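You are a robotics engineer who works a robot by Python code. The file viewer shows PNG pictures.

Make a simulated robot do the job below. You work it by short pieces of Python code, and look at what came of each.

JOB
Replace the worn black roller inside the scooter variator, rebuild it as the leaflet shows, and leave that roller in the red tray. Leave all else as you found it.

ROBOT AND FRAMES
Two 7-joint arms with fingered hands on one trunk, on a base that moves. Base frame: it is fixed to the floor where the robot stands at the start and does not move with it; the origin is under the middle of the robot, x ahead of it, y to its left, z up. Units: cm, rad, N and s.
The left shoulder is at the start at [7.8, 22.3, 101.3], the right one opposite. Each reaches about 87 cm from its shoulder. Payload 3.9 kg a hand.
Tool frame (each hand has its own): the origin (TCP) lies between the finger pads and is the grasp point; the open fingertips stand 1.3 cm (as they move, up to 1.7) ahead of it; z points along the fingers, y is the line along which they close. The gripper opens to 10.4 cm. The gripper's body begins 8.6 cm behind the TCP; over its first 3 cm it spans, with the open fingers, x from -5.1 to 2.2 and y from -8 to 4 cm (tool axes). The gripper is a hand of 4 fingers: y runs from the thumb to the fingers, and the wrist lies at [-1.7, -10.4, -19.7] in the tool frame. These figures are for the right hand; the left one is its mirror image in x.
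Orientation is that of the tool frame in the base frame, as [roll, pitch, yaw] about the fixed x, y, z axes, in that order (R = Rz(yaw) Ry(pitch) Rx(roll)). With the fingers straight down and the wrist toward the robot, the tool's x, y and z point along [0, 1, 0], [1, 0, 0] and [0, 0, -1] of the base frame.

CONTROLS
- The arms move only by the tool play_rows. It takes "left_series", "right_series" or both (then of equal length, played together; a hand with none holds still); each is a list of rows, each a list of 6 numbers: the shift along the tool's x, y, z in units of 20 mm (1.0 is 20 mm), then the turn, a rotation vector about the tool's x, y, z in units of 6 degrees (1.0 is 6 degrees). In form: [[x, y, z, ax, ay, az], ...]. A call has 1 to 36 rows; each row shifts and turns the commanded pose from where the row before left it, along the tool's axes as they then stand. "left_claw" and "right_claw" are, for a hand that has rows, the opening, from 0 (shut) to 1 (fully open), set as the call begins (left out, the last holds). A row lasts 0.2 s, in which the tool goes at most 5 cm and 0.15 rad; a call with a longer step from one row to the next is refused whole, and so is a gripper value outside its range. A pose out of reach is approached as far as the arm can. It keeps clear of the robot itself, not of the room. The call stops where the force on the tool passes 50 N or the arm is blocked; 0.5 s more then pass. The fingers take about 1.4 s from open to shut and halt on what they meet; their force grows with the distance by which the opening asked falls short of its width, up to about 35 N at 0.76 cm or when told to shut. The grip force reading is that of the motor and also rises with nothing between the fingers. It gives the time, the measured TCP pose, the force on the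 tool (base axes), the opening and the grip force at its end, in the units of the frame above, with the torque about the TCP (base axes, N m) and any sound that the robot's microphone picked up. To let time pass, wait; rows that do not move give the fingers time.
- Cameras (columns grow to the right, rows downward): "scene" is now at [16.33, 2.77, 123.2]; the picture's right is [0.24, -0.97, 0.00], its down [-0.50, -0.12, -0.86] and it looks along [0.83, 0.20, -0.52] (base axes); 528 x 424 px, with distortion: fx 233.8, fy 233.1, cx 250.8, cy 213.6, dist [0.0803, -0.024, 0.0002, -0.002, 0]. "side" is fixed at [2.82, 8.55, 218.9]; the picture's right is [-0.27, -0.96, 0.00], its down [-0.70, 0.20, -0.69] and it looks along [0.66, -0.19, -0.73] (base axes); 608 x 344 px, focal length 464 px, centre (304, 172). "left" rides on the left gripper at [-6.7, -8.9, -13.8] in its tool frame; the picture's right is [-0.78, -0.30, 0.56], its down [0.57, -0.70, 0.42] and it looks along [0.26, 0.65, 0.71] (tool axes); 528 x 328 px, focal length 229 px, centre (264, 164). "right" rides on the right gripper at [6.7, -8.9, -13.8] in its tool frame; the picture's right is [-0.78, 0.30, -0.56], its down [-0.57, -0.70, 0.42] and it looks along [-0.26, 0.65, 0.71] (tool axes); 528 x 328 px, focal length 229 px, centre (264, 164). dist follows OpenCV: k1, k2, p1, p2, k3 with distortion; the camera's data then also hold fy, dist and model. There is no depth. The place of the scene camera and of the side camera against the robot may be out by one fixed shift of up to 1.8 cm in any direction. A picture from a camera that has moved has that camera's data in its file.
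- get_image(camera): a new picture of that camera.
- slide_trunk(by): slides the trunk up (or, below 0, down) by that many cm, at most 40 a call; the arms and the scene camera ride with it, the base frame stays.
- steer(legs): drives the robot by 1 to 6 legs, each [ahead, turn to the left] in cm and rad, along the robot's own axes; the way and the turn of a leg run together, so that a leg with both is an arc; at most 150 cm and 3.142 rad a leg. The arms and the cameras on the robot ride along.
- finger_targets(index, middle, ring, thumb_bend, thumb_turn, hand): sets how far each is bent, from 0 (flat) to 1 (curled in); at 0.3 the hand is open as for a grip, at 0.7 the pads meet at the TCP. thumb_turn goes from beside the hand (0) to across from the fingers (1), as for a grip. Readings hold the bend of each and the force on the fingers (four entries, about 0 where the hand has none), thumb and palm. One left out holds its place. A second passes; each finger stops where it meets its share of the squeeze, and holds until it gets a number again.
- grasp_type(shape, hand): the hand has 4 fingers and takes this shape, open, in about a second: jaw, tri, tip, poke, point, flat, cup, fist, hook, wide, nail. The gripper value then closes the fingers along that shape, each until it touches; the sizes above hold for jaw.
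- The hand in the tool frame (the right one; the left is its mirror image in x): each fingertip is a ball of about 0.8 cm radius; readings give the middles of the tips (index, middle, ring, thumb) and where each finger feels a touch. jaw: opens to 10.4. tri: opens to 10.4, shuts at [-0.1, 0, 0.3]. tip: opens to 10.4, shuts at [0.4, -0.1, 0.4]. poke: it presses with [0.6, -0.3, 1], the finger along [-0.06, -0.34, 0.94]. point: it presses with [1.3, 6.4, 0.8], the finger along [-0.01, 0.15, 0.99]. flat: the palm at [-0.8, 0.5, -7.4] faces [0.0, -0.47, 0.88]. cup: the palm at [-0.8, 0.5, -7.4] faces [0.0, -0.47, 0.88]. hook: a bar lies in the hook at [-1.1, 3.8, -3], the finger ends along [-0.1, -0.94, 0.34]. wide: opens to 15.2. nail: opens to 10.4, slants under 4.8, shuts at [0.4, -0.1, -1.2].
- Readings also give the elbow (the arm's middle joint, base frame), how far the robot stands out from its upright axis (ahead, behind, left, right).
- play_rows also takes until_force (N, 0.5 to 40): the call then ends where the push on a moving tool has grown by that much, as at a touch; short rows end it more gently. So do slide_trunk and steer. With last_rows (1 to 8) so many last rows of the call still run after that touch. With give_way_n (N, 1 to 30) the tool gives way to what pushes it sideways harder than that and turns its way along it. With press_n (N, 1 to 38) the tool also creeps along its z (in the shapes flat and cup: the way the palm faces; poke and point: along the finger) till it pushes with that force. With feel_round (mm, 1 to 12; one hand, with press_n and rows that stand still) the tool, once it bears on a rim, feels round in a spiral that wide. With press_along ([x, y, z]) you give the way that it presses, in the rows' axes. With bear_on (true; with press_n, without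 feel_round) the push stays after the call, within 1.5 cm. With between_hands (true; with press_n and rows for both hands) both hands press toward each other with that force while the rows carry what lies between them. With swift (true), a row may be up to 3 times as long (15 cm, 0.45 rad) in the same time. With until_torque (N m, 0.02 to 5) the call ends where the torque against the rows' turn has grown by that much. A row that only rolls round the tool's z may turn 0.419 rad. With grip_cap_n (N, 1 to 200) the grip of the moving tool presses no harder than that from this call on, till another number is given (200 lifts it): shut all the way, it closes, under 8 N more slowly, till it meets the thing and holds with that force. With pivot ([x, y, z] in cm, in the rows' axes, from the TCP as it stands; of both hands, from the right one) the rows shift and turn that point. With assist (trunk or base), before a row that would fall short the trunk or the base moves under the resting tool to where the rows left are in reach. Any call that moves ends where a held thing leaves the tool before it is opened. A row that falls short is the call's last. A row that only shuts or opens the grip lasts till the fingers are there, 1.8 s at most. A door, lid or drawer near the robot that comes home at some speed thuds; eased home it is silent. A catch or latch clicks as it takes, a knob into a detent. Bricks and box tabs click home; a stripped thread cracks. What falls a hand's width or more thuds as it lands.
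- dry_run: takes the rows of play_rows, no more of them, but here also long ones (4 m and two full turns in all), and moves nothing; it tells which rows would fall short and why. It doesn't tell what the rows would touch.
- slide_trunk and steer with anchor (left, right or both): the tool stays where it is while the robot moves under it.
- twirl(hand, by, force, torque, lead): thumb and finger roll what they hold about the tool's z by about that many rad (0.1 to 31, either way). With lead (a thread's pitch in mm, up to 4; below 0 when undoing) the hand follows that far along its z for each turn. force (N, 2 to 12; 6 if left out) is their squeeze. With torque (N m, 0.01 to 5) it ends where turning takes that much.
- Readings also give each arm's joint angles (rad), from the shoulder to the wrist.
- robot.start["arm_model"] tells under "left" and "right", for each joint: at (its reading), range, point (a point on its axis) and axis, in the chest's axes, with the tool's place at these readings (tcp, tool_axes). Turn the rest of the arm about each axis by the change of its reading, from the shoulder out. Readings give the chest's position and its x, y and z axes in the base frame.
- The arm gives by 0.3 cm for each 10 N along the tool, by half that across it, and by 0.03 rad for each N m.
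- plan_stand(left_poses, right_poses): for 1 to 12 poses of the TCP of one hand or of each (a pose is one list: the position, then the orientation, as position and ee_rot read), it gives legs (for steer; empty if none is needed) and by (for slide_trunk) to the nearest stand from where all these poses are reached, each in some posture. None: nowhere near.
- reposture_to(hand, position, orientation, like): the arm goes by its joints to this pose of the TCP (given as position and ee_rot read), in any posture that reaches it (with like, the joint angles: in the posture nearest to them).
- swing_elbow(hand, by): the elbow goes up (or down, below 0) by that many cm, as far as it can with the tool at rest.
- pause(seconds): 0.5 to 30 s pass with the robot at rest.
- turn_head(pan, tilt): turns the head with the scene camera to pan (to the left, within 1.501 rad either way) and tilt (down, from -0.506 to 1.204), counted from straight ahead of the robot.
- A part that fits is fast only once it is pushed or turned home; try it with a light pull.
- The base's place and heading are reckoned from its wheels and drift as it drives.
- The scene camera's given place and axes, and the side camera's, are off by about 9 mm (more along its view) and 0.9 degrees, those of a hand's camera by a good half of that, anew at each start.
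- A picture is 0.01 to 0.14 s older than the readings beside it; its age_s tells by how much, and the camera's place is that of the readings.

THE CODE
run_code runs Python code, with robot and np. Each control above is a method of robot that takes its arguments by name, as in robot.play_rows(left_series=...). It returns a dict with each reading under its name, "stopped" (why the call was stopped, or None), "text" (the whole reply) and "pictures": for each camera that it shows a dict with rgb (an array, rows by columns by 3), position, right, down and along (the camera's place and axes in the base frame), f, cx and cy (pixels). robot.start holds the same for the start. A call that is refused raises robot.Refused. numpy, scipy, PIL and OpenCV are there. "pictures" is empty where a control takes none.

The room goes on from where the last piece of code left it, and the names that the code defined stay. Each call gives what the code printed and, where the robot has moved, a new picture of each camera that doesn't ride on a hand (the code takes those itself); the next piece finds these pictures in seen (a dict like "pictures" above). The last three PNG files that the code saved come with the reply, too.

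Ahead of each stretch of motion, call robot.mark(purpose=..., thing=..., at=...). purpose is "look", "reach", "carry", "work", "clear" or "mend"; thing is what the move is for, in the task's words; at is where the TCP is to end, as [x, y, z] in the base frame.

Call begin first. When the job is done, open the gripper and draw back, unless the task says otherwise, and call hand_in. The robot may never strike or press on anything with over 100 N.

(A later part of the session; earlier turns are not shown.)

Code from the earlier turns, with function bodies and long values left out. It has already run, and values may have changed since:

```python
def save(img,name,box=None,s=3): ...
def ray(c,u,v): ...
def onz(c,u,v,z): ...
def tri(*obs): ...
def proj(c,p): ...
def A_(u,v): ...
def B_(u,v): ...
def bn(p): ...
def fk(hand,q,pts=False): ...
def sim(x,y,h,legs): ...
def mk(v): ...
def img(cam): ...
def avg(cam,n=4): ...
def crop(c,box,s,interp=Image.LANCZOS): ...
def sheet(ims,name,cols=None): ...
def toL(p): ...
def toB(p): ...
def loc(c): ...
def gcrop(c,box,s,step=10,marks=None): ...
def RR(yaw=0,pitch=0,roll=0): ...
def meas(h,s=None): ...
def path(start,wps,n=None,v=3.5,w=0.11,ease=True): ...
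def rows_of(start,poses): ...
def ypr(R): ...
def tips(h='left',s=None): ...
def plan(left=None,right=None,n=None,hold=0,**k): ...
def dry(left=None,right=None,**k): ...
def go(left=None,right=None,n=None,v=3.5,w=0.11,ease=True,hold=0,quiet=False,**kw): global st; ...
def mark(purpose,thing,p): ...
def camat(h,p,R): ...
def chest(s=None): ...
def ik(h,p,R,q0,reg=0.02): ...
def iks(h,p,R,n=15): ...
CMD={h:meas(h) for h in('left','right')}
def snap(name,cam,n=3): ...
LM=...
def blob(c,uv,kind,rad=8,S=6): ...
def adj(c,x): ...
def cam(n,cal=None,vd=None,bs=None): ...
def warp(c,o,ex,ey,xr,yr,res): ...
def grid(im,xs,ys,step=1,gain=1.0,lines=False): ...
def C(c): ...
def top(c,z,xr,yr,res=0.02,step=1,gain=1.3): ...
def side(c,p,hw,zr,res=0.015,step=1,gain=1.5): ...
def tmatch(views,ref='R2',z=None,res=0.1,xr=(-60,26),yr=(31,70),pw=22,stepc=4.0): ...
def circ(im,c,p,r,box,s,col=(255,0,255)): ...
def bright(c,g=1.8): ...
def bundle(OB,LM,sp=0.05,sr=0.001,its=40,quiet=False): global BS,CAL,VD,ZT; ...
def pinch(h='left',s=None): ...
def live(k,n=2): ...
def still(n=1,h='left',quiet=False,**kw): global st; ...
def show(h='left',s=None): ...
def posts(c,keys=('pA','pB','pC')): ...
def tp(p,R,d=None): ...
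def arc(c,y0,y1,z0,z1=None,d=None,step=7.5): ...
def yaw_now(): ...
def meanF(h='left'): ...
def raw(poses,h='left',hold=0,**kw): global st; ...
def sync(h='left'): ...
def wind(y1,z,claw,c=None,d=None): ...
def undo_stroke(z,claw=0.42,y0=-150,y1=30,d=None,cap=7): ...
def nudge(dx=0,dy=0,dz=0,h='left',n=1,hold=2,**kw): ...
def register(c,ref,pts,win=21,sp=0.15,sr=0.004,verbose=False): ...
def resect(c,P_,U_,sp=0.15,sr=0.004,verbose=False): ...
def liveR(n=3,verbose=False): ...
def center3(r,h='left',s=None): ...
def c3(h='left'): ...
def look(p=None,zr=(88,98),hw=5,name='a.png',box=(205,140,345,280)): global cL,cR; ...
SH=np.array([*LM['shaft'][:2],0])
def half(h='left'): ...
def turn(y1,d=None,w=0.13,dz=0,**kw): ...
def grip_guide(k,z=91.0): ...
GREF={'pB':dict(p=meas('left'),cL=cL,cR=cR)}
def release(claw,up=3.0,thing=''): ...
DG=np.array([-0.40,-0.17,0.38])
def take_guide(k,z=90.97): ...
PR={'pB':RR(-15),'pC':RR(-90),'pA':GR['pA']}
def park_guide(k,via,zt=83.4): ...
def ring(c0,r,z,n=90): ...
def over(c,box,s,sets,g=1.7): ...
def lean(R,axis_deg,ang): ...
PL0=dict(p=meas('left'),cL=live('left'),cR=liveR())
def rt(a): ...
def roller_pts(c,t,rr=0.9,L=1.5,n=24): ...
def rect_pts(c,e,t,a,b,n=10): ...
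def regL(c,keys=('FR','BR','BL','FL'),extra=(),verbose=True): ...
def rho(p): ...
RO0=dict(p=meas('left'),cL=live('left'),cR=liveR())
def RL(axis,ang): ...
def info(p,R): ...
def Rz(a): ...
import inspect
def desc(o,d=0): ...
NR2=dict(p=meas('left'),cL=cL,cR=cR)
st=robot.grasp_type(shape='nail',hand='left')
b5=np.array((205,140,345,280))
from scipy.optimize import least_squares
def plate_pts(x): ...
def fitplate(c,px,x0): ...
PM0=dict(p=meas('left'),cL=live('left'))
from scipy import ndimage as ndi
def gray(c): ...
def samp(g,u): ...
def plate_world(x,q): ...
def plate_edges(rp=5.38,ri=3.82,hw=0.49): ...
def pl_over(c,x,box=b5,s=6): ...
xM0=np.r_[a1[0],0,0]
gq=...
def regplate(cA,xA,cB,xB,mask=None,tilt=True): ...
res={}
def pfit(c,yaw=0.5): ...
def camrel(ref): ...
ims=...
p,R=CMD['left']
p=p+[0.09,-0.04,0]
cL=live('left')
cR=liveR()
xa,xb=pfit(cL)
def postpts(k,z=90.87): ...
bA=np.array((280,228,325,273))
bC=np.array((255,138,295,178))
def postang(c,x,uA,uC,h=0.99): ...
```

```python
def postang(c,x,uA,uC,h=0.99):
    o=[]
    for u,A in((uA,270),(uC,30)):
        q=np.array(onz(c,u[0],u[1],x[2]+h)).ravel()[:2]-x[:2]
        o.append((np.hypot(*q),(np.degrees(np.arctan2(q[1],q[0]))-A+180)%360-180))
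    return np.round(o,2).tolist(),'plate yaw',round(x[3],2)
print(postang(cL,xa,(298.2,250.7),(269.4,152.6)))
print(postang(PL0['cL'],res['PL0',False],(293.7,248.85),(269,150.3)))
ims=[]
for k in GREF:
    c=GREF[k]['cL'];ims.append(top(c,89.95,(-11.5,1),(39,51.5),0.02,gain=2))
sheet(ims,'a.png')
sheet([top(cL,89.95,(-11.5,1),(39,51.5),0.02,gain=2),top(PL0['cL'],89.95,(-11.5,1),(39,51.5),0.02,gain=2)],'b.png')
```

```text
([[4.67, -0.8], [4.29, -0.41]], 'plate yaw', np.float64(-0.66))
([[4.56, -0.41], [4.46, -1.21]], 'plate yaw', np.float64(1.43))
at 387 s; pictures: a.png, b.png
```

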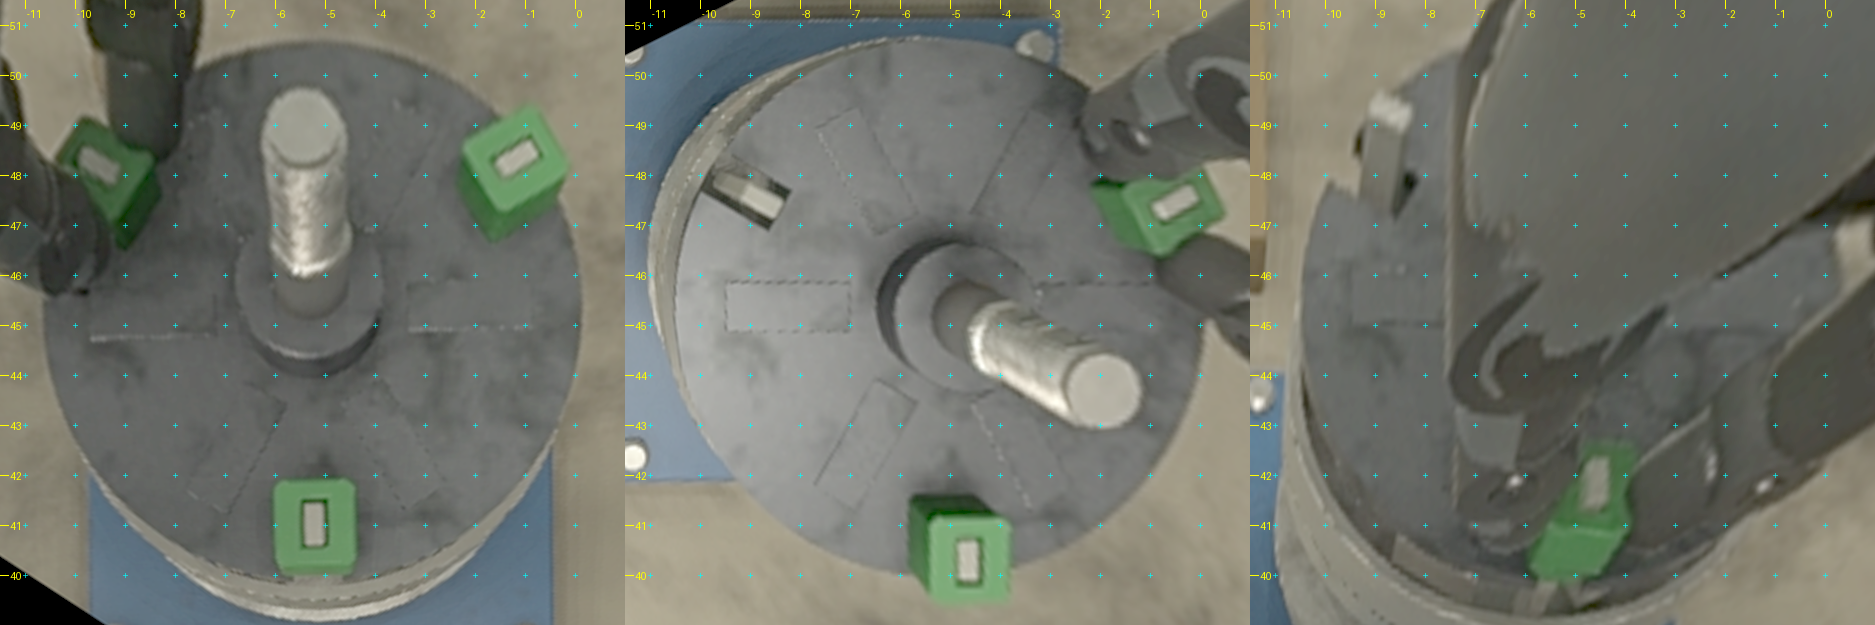

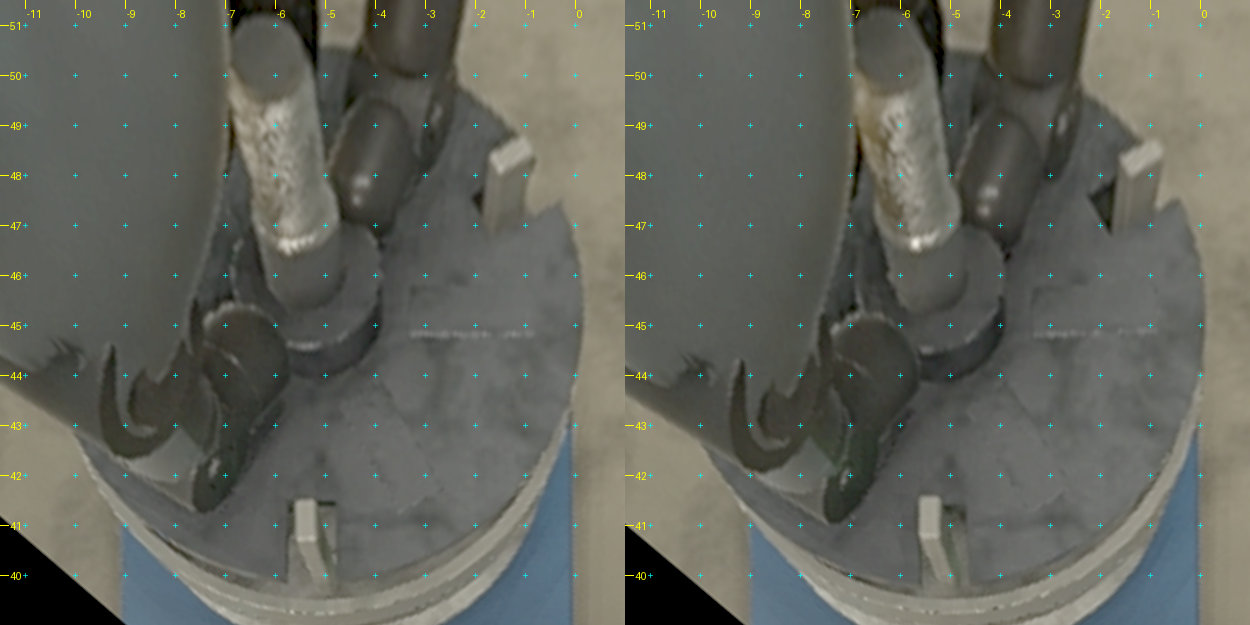

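```python
print({k:np.round(v,2).tolist() for k,v in LM.items()})
b6=np.array((195,120,400,328))
sheet([over(cL,b6,4.5,[(np.array(list(LM.values())),(255,0,0))],g=1.6),over(PL0['cL'],b6,4.5,[(np.array(list(LM.values())),(255,0,0))],g=1.6)],'a.png')
```

```text
{'shaft': [-5.22, 45.28, 94.66], 'pA': [-5.19, 40.75, 90.86], 'pB': [-9.14, 47.5, 90.88], 'pC': [-1.33, 47.56, 90.87], 'FR': [0.78, 39.39, 83.0], 'BR': [0.65, 51.27, 82.97], 'BL': [-11.25, 51.18, 83.12], 'FL': [-11.11, 39.31, 82.98], 'T30_270': [-32.89, 66.85, 81.86], 'T30_350': [-24.86, 66.84, 81.86], 'T30_390': [-20.86, 66.86, 81.85], 'T30_550': [-4.88, 66.89, 81.85], 'T30_590': [-0.88, 66.9, 81.85], 'T30_630': [3.11, 66.92, 81.85], 'T30_670': [7.13, 66.94, 81.85], 'T70_350': [-24.84, 62.87, 81.86], 'T70_390': [-20.86, 62.88, 81.85], 'T70_550': [-4.87, 62.9, 81.86], 'T70_590': [-0.88, 62.91, 81.85], 'T110_270': [-32.84, 58.84, 81.85], 'T110_310': [-28.8, 58.94, 81.81], 'T110_350': [-24.86, 58.87, 81.85], 'T110_390': [-20.88, 58.91, 81.85], 'T110_550': [-4.89, 58.93, 81.84], 'T110_590': [-0.86, 58.93, 81.85], 'T110_630': [3.13, 58.92, 81.85], 'T110_710': [11.14, 58.95, 81.85], 'T110_750': [15.18, 58.97, 81.85], 'T110_790': [19.16, 58.93, 81.85], 'T150_270': [-32.86, 54.87, 81.85], 'T150_310': [-28.87, 54.88, 81.85], 'T150_350': [-24.85, 54.87, 81.85], 'T150_390': [-20.85, 54.87, 81.85], 'T150_670': [7.15, 54.94, 81.85], 'T150_710': [11.15, 54.95, 81.85], 'T150_750': [15.15, 54.95, 81.85], 'T150_790': [19.16, 54.97, 81.85], 'T190_310': [-28.87, 50.87, 81.85], 'T190_350': [-24.85, 50.88, 81.85], 'T190_670': [7.15, 50.94, 81.86], 'T190_710': [11.15, 50.93, 81.85], 'T190_750': [15.15, 50.96, 81.85], 'T190_790': [19.17, 50.96, 81.85], 'T230_110': [-48.47, 47.07, 81.81], 'T230_310': [-28.85, 46.86, 81.86], 'T230_350':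 [-24.85, 46.87, 81.86], 'T230_670': [7.13, 46.93, 81.87], 'T230_710': [11.17, 46.97, 81.86], 'T230_750': [15.16, 46.95, 81.86], 'T230_790': [19.15, 46.96, 81.85], 'T270_270': [-32.85, 42.85, 81.85], 'T270_310': [-28.85, 42.86, 81.86], 'T270_350': [-24.84, 42.86, 81.86], 'T270_390': [-20.87, 42.91, 81.85], 'T270_430': [-16.86, 42.9, 81.86], 'T270_750': [15.19, 42.95, 81.85], 'T270_790': [19.16, 42.94, 81.85], 'T310_270': [-32.85, 38.89, 81.85], 'T310_310': [-28.85, 38.87, 81.85], 'T310_350': [-24.86, 38.92, 81.85], 'T310_670': [7.16, 38.91, 81.85], 'T350_270': [-32.84, 34.85, 81.85], 'T350_310': [-28.84, 34.87, 81.85], 'T350_350': [-24.84, 34.89, 81.85], 'T350_470': [-12.83, 34.87, 81.86], 'T350_550': [-4.83, 34.91, 81.85], 'T350_590': [-0.85, 34.93, 81.85], 'T350_670': [7.15, 34.98, 81.85], 'T350_790': [19.2, 34.94, 81.85], 'T350_110': [-48.82, 34.81, 81.86], 'T350_510': [-8.82, 34.85, 81.86], 'pA_g': [-5.19, 40.75, 90.86]}
at 387 s; pictures: a.png
```

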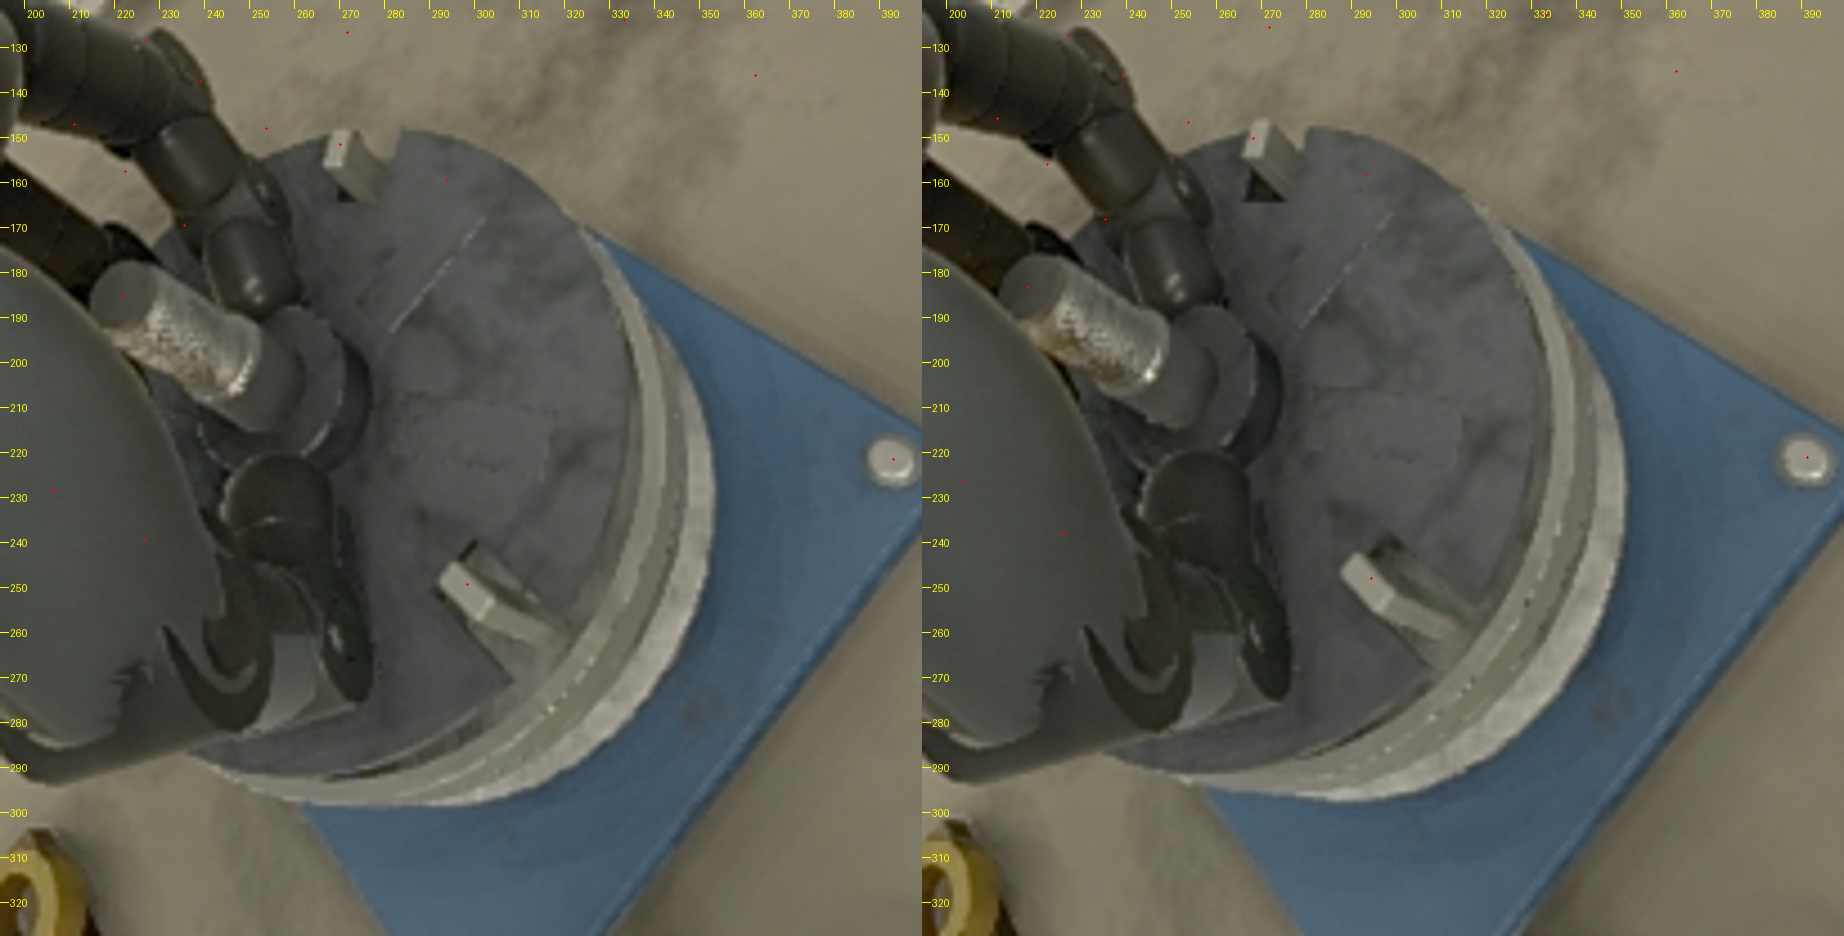

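```python
p,R=CMD['left'];c0=np.r_[SH[:2],p[2]]
Q=Rz(2.0);pn=c0+Q@(p-c0)+[0.03,-0.06,-0.03]
mark('work','ramp plate',pn)
go(left=[(pn,Q@R)],n=2,hold=2)
cL=live('left',4);cR=liveR();xa,xb=pfit(cL);print(meanF())
sheet([over(cL,bA,12,[],g=1.9),over(cL,bC,13.5,[],g=1.9),over(PL0['cL'],bA,12,[],g=1.9),over(PL0['cL'],bC,13.5,[],g=1.9)],'a.png',2)
```

```text
left t 387.9 p [-5.59 45.5  89.53] ypr [-20.44  -0.78  -4.01] c-m [-0.09  0.01  0.02] F [-0.67  0.41  0.1 ] M [ 0.   -0.03 -0.02] w 2.4 g 12.1 ff [10.2, 0.1, 0.1, 0.0, 9.6, 0.0] pinch [-5.24 45.45 90.81] stop None
[-5.11 45.29 90.02  0.8  -0.    0.  ] [ 0.47 -0.21  0.49] 0.95
[-5.12 45.26 90.07  0.97 -0.52  0.39] [ 0.47 -0.25  0.54] 0.96
[-0.28  0.9  -0.22]
at 388 s; pictures: scene, side, a.png
```

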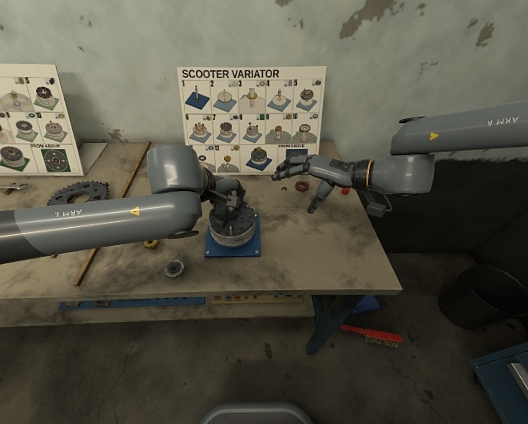

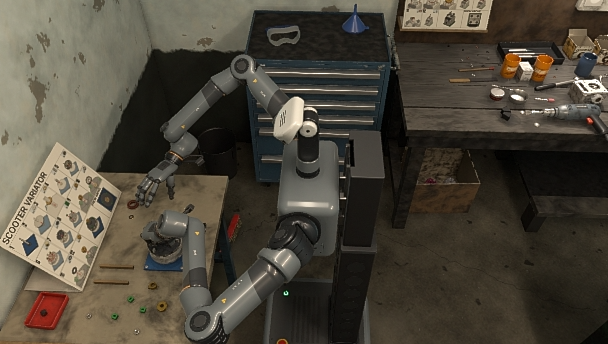

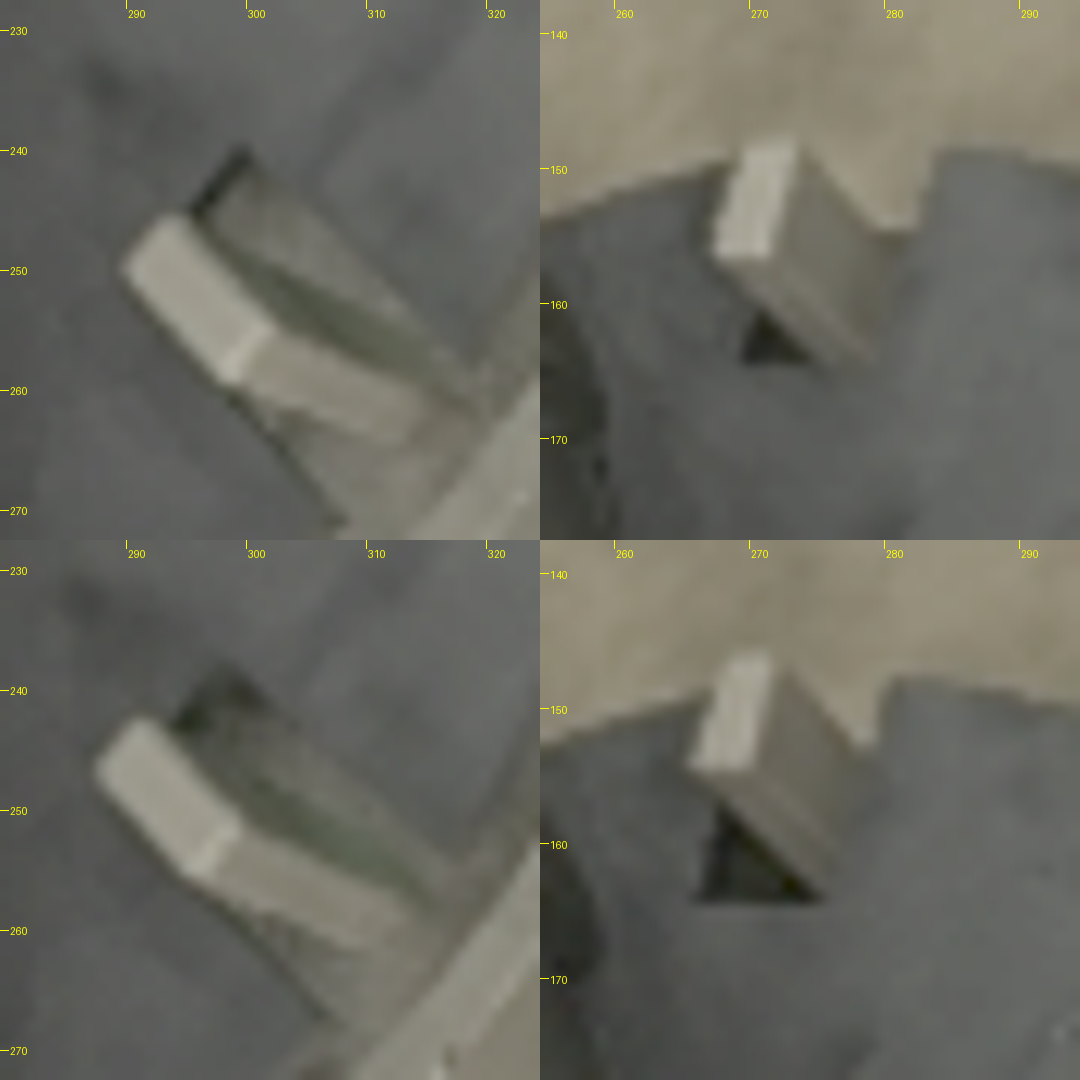

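```python
def postrel(c,x,us,h=0.99):
    o=[];A_=[];b_=[]
    for A,u in us.items():
        q=np.array(onz(c,u[0],u[1],x[2]+h)).ravel()[:2]-x[:2]
        e=np.array([np.cos(np.radians(A+x[3])),np.sin(np.radians(A+x[3]))]);t=np.array([-e[1],e[0]])
        o.append((A,round(q@e,2),round(q@t,2)))
        A_+= [[e[0],e[1],0],[t[0],t[1],4.5]];b_+=[q@e-4.51,q@t]
    s=np.linalg.lstsq(np.array(A_),np.array(b_),rcond=None)[0]
    print(o,'housing-plate shift',s[:2],'rot',np.degrees(s[2]).round(2))
for x in(xa,xb): postrel(cL,x,{270:(296.2,252.4),30:(270.5,152.1)})
for tl in(False,True): postrel(PL0['cL'],res['PL0',tl],{270:(293.7,248.85),30:(269,150.3)})
sheet([side(cR,SH,6.5,(86,93),13/950),side(PL0['cR'],SH,6.5,(86,93),13/950),side(RO0['cR'],SH,6.5,(86,93),13/950),side(NR2['cR'],SH,6.5,(86,93),13/950)],'b.png',2)
```

```text
[(270, np.float64(4.64), np.float64(-0.13)), (30, np.float64(4.33), np.float64(-0.05))] housing-plate shift [-0.13 -0.13] rot 0.01
[(270, np.float64(4.63), np.float64(-0.13)), (30, np.float64(4.33), np.float64(-0.07))] housing-plate shift [-0.12 -0.13] rot -0.16
[(270, np.float64(4.56), np.float64(-0.15)), (30, np.float64(4.45), np.float64(-0.2))] housing-plate shift [-0.01 -0.06] rot -1.85
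[(270, np.float64(4.55), np.float64(-0.15)), (30, np.float64(4.44), np.float64(-0.24))] housing-plate shift [-0.   -0.07] rot -2.03
at 388 s; pictures: b.png
```

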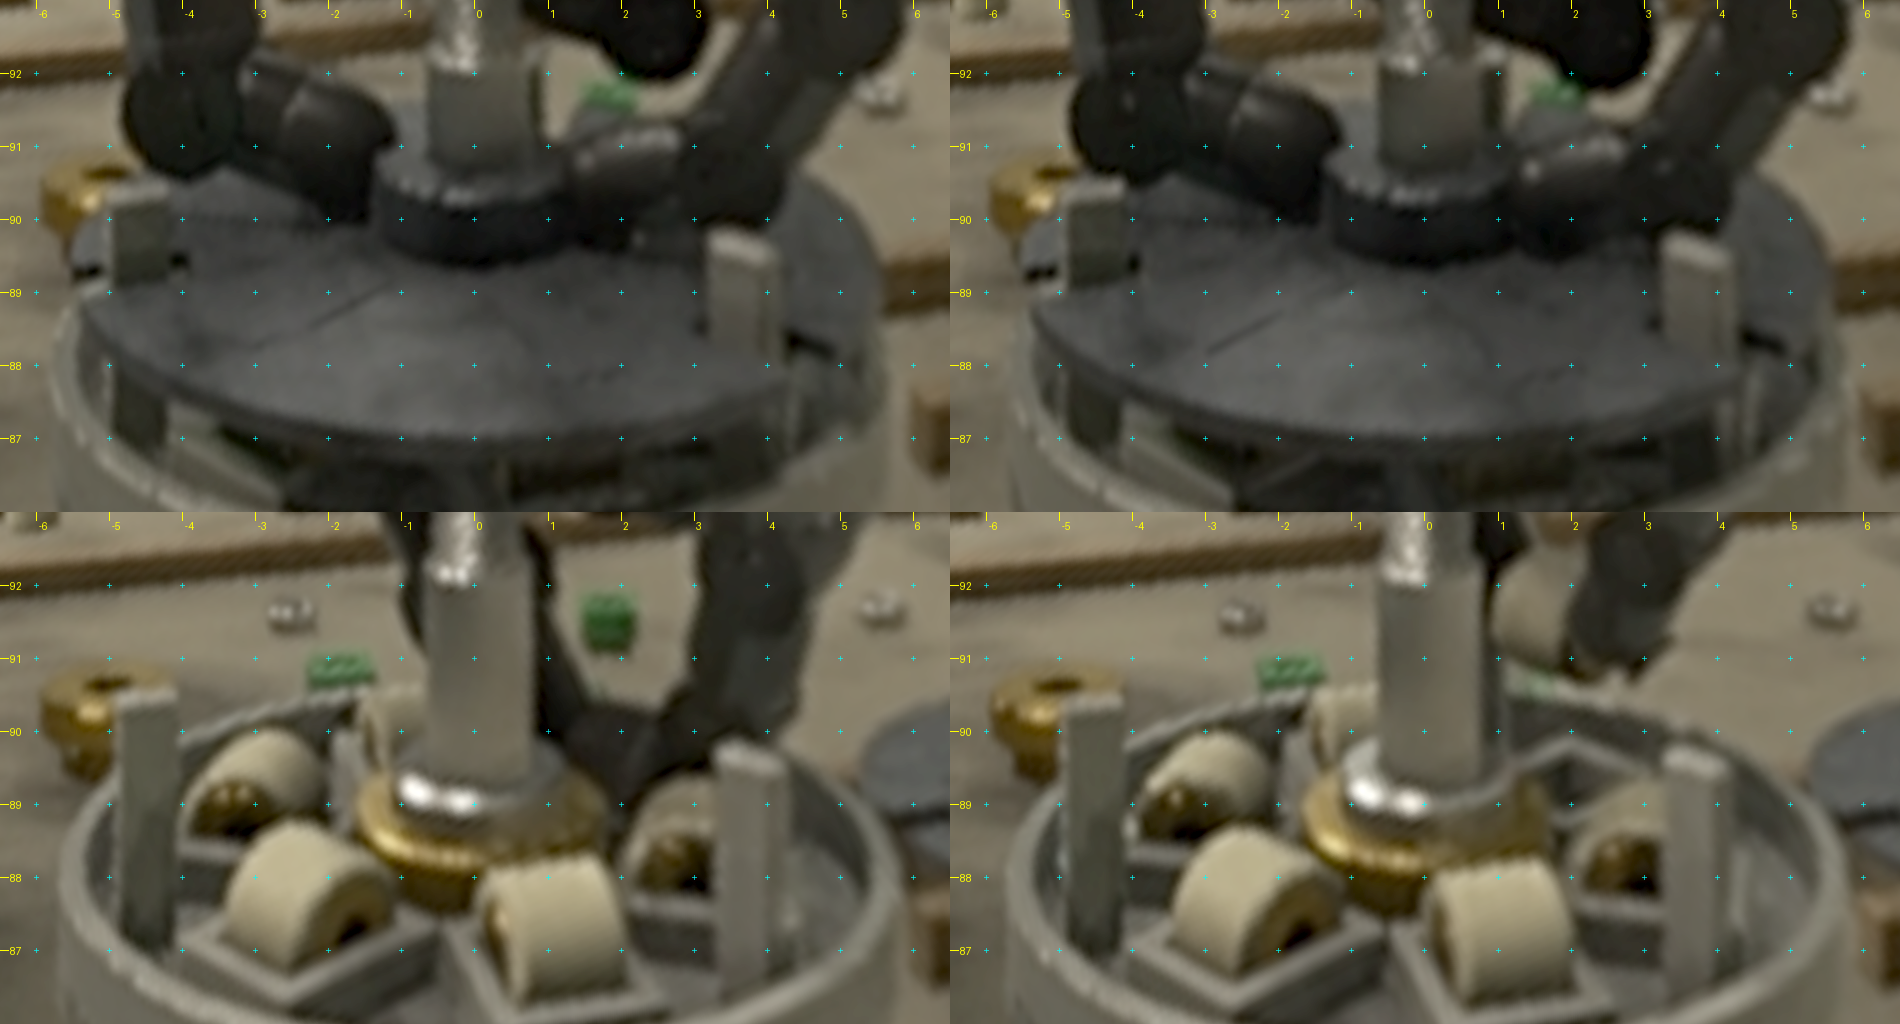

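```python
def regplate2(cA,xA,cB,xB,excl=()):
    def hp(c,s): g=np.log(gray(c)+10);return ndi.gaussian_filter(g,s)-ndi.gaussian_filter(g,5)
    r_=np.hypot(gq[:,0],gq[:,1]);q=gq[(r_<4.9)&(r_>2.3)]
    for A in(30,270):
        e=np.array([np.cos(np.radians(A)),np.sin(np.radians(A)),0]);t=np.array([-e[1],e[0],0]);q=q[~((q@e>2.6)&(abs(q@t)<1.5))]
    u=proj(cA,plate_world(xA,q));q=q[u[:,0]>279]
    x=np.array(xB,float)
    for s in(1.6,1.0,0.7):
        a=samp(hp(cA,s),proj(cA,plate_world(xA,q)));gB=hp(cB,s)
        f=lambda y:np.r_[(samp(gB,proj(cB,plate_world(y,q)))-a),(y[4:]-xB[4:])*10]
        x=least_squares(f,x,loss='soft_l1',f_scale=0.02,x_scale=[.1,.1,.1,1,1,1]).x
    return x,np.corrcoef(a,samp(gB,proj(cB,plate_world(x,q))))[0,1]
cB=GREF['pB']['cL']
xg,cc=regplate2(PM0['cL'],xM0,cB,np.array([-5.25,45.3,89.95,1.2,0,0]));print(xg,cc)
us={}
for k,A in(('pA',270),('pC',30),('pB',150)):
    uv=proj(cB,LM[k])[0];b=blob(cB,uv,'post',rad=9);print(k,uv,b)
    if b is not None: us[A]=b
postrel(cB,xg,us)
postrel(cB,xg,{k:us[k] for k in(270,30)})
for k,A in(('pA',270),('pC',30)):
    print(k,blob(cL,proj(cL,LM[k])[0],'post',rad=9))
sheet([over(cB,np.array((230,140,390,300)),6,[(plate_world(xg,plate_edges()[0]),(255,0,0))],g=1.8)],'a.png')
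```

```text
[-5.22 45.33 90.08  1.2   0.    0.  ] 0.9546882439107747
pA [371.91 246.63] [371.35 246.34]
pC [335.18 139.97] [333.57 139.92]
pB [265.11 214.36] None
[(270, np.float64(4.6), np.float64(-0.07)), (30, np.float64(4.37), np.float64(-0.08))] housing-plate shift [-0.07 -0.12] rot -0.14
[(270, np.float64(4.6), np.float64(-0.07)), (30, np.float64(4.37), np.float64(-0.08))] housing-plate shift [-0.07 -0.12] rot -0.14
pA None
pC None
at 388 s; pictures: a.png
```

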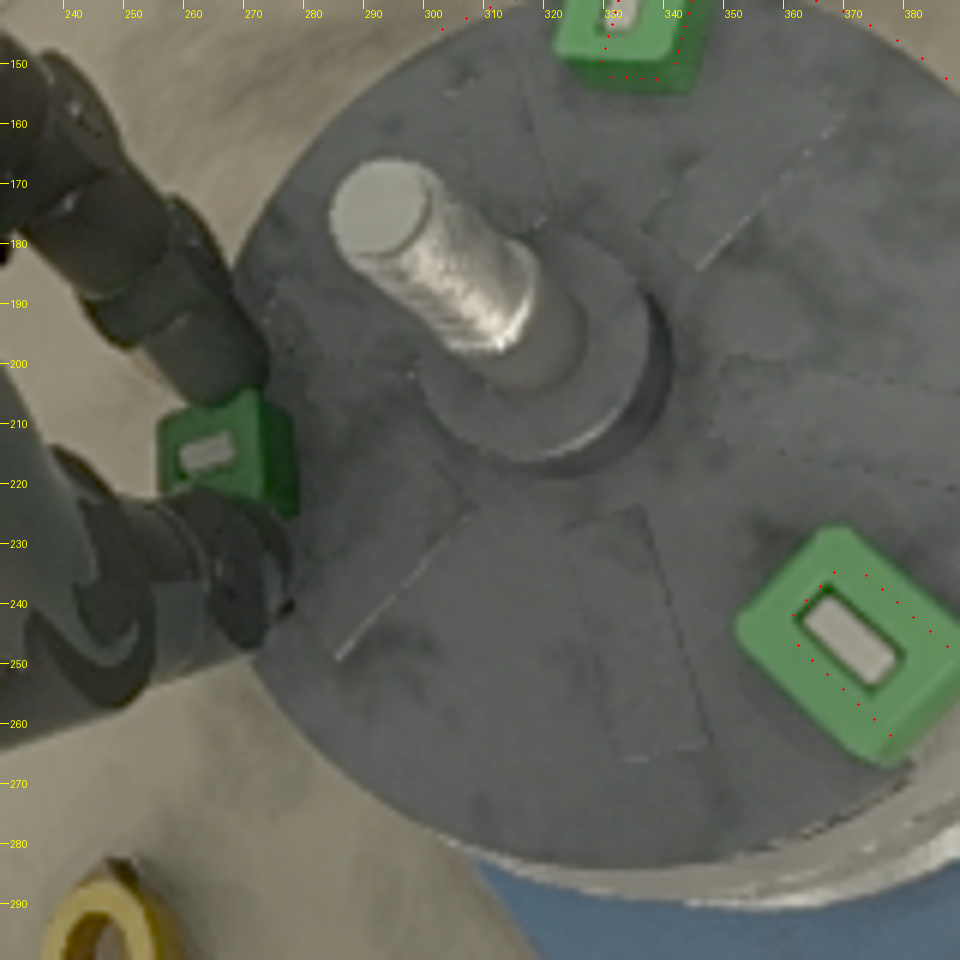

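```python
p,R=CMD['left'];mark('clear','ramp plate',p+[0,0,7])
go(left=[(p+[-0.04,0,0.05],R)],n=1,left_claw=0.33,quiet=True);print(st['stopped'])
go(left=[(p+[-0.04,0,1.5],R),(p+[-0.3,0,6.5],R),(np.array([-11,48.5,97.5]),PR['pB'])],v=2.5,quiet=True);print(st['stopped'])
cL=live('left',4);PK=dict(p=meas('left'),cL=cL,cR=liveR())
xk,cc=regplate2(PM0['cL'],xM0,cL,np.array([-5.2,45.3,90,0.8,0,0]));print(xk,cc)
sheet([top(cL,89.95,(-11.5,1),(39,51.5),0.014,gain=2),top(cL,90.9,(-11.5,1),(39,51.5),0.014,gain=2)],'a.png')
```

```text
None
None
[-5.21 45.36 90.09  0.99  0.    0.  ] 0.9499952596546727
at 391 s; pictures: scene, side, a.png
```

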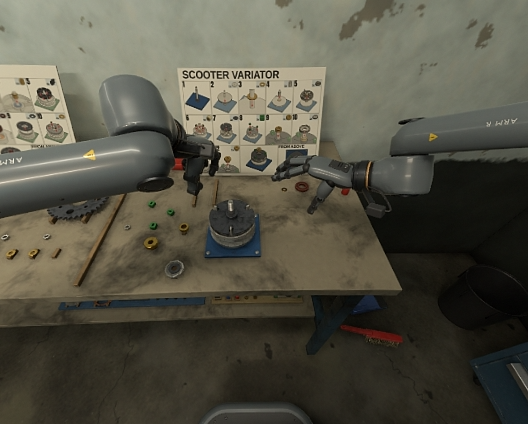

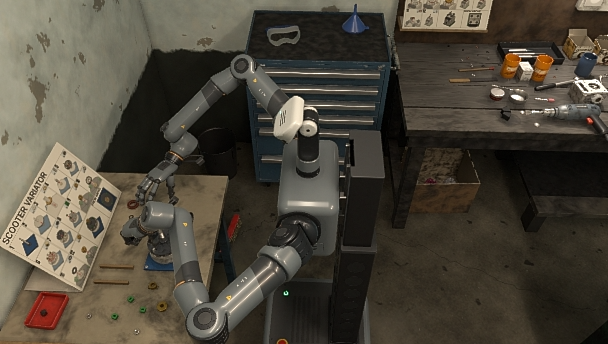

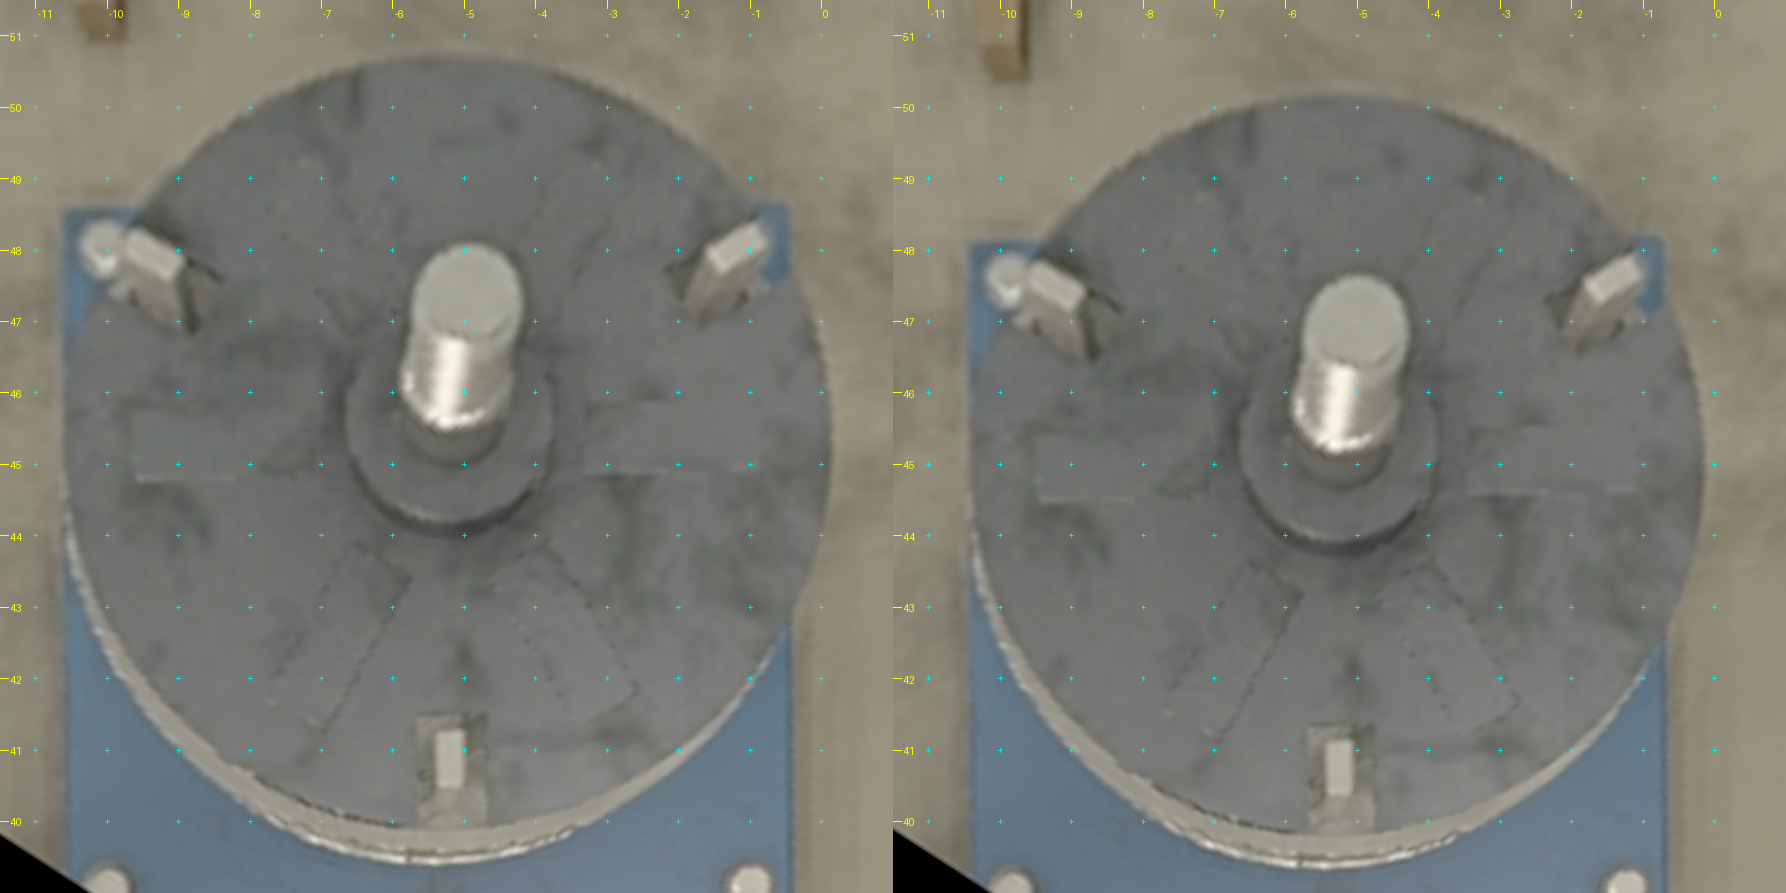

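```python
cr=regL(cL,keys=('FR','FL'),extra=[(LM['shaft'],blob(cL,proj(cL,LM['shaft'])[0],'screw',rad=9))] if blob(cL,proj(cL,LM['shaft'])[0],'screw',rad=9) is not None else ())
sheet([top(cr,90.87,(LM[k][0]-1.5,LM[k][0]+1.5),(LM[k][1]-1.5,LM[k][1]+1.5),0.005,step=0.5,gain=1.8) for k in('pA','pB','pC')],'b.png')
gB=np.array([-23.05,52.9,83.4])
mark('reach','green guide',tp(gB,PR['pB'],DG)[0])
st=robot.grasp_type(shape='tip',hand='left')
go(left=[tp(gB+[3,-1.2,9],PR['pB'],DG),tp(gB+[0,0,5],PR['pB'],DG),tp(gB+[0,0,2.6],PR['pB'],DG)],v=3.0,left_claw=0.26,grip_cap_n=4,hold=1)
print(tips()[[0,3]])
cL=live('left',3)
def gtop(c,g,z=83.3,hw=2.0): return top(c,z,(g[0]-hw,g[0]+hw),(g[1]-hw,g[1]+hw),hw/320,step=0.5,gain=1.6)
sheet([gtop(cL,gB),over(cL,np.array((235,175,315,255)),8,[],g=1.5)],'a.png')
```

```text
no registration
left t 394.3 p [-23.27  52.92  86.4 ] ypr [-14.94   0.15  -0.11] c-m [-0.12  0.25 -0.02] F [-0.38 -0.45 -0.6 ] M [ 0.   -0.01  0.  ] w 2.79 g 0.1 ff [0.0, 0.0, 0.1, 0.0, 0.0, 0.0] pinch [-22.82  52.77  86.13] stop None
[[-21.83  54.78  86.01]
 [-23.81  50.76  86.24]]
at 394 s; pictures: scene, side, b.png, a.png
```

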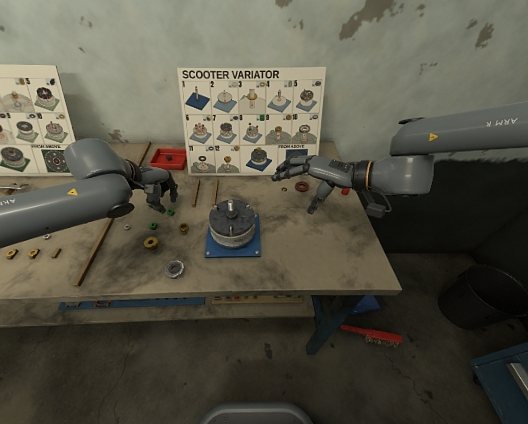

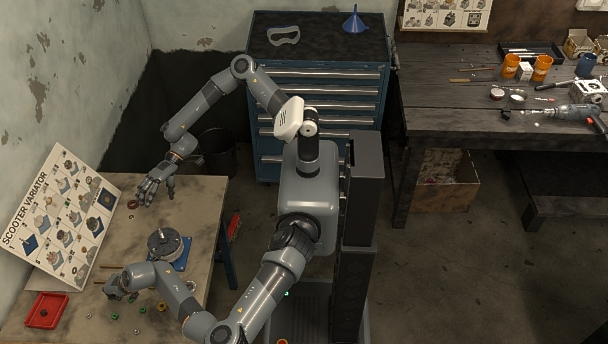

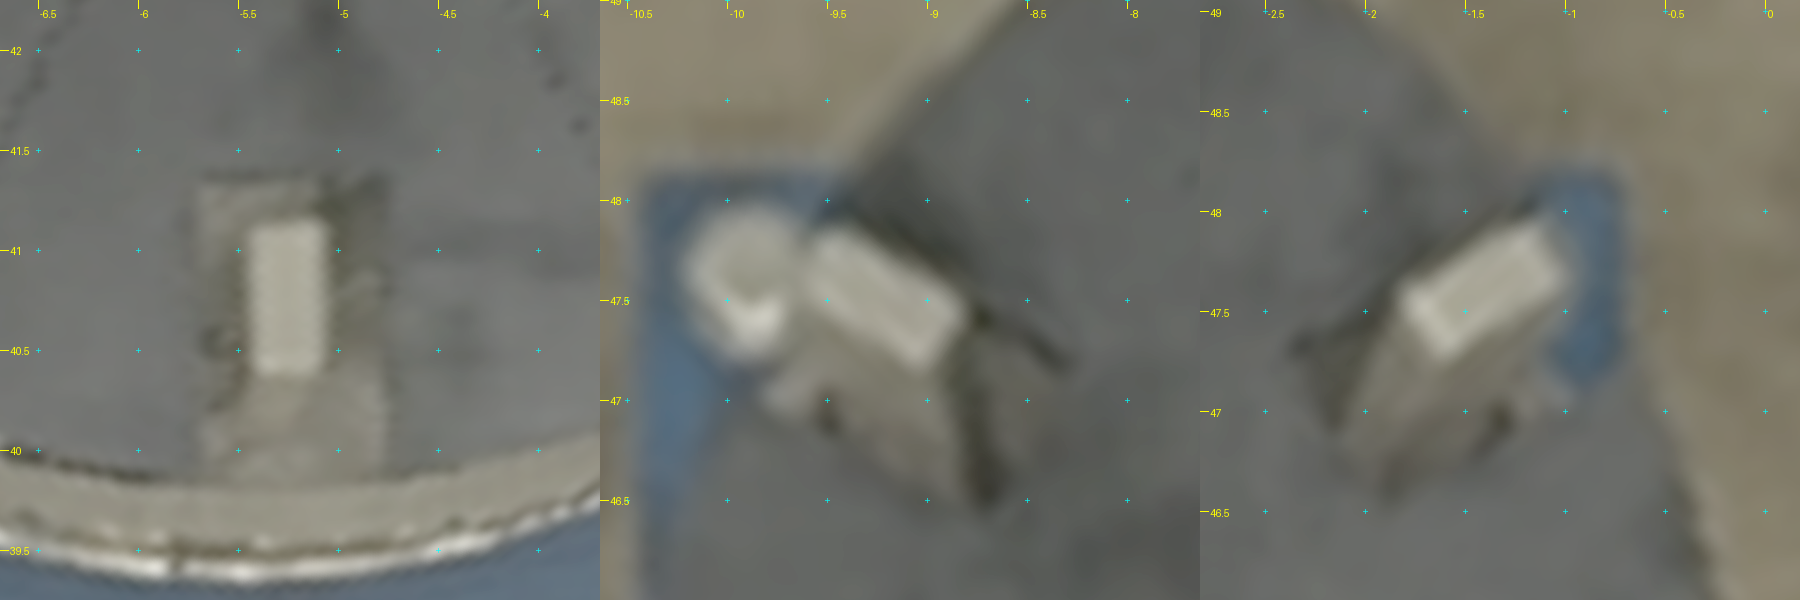

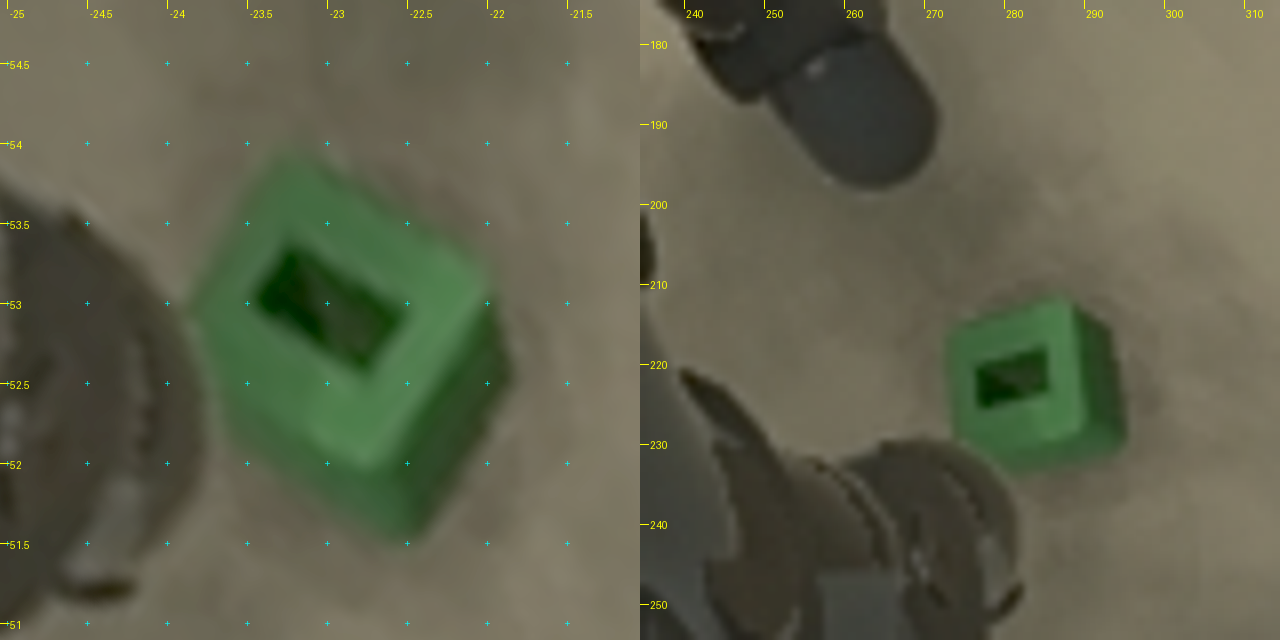

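```python
LM2={'pA':np.array([-5.25,40.76,90.87]),'pB':np.array([-9.21,47.52,90.87]),'pC':np.array([-1.39,47.60,90.87])}
t=tp([-23.0,52.9,83.42],PR['pB'],DG)
go(left=[t],v=1.3,hold=1,until_force=4)
cO=live('left',2)
if not st['stopped']:
    still(1,left_claw=0.0,grip_cap_n=4)
    G0=dict(p=meas('left'),cL=live('left',3))
    bg=np.array((240,185,300,245))
    sheet([over(cO,bg,10,[],g=1.6),over(G0['cL'],bg,10,[],g=1.6),over(GREF['pB']['cL'],bg,10,[],g=1.8)],'a.png')
```

```text
left t 395.9 p [-23.32  53.17  83.85] ypr [-14.94   0.15  -0.11] c-m [-0.03 -0.01 -0.05] F [ 0.09  0.35 -0.5 ] M [0.01 0.01 0.03] w 2.72 g 0.0 ff [0.0, 0.0, 0.1, 0.1, 0.0, 0.0] pinch [-22.87  53.03  83.58] stop None
left t 397.2 p [-23.33  53.18  83.84] ypr [-14.94   0.15  -0.11] c-m [-0.01 -0.01 -0.04] F [-0.38  0.19 -0.8 ] M [-0.01 -0.    0.  ] w 0.92 g 3.5 ff [4.7, 0.0, 0.0, 0.0, 4.5, 0.0] pinch [-22.97  52.86  83.45] stop None
at 397 s; pictures: scene, side, a.png
```

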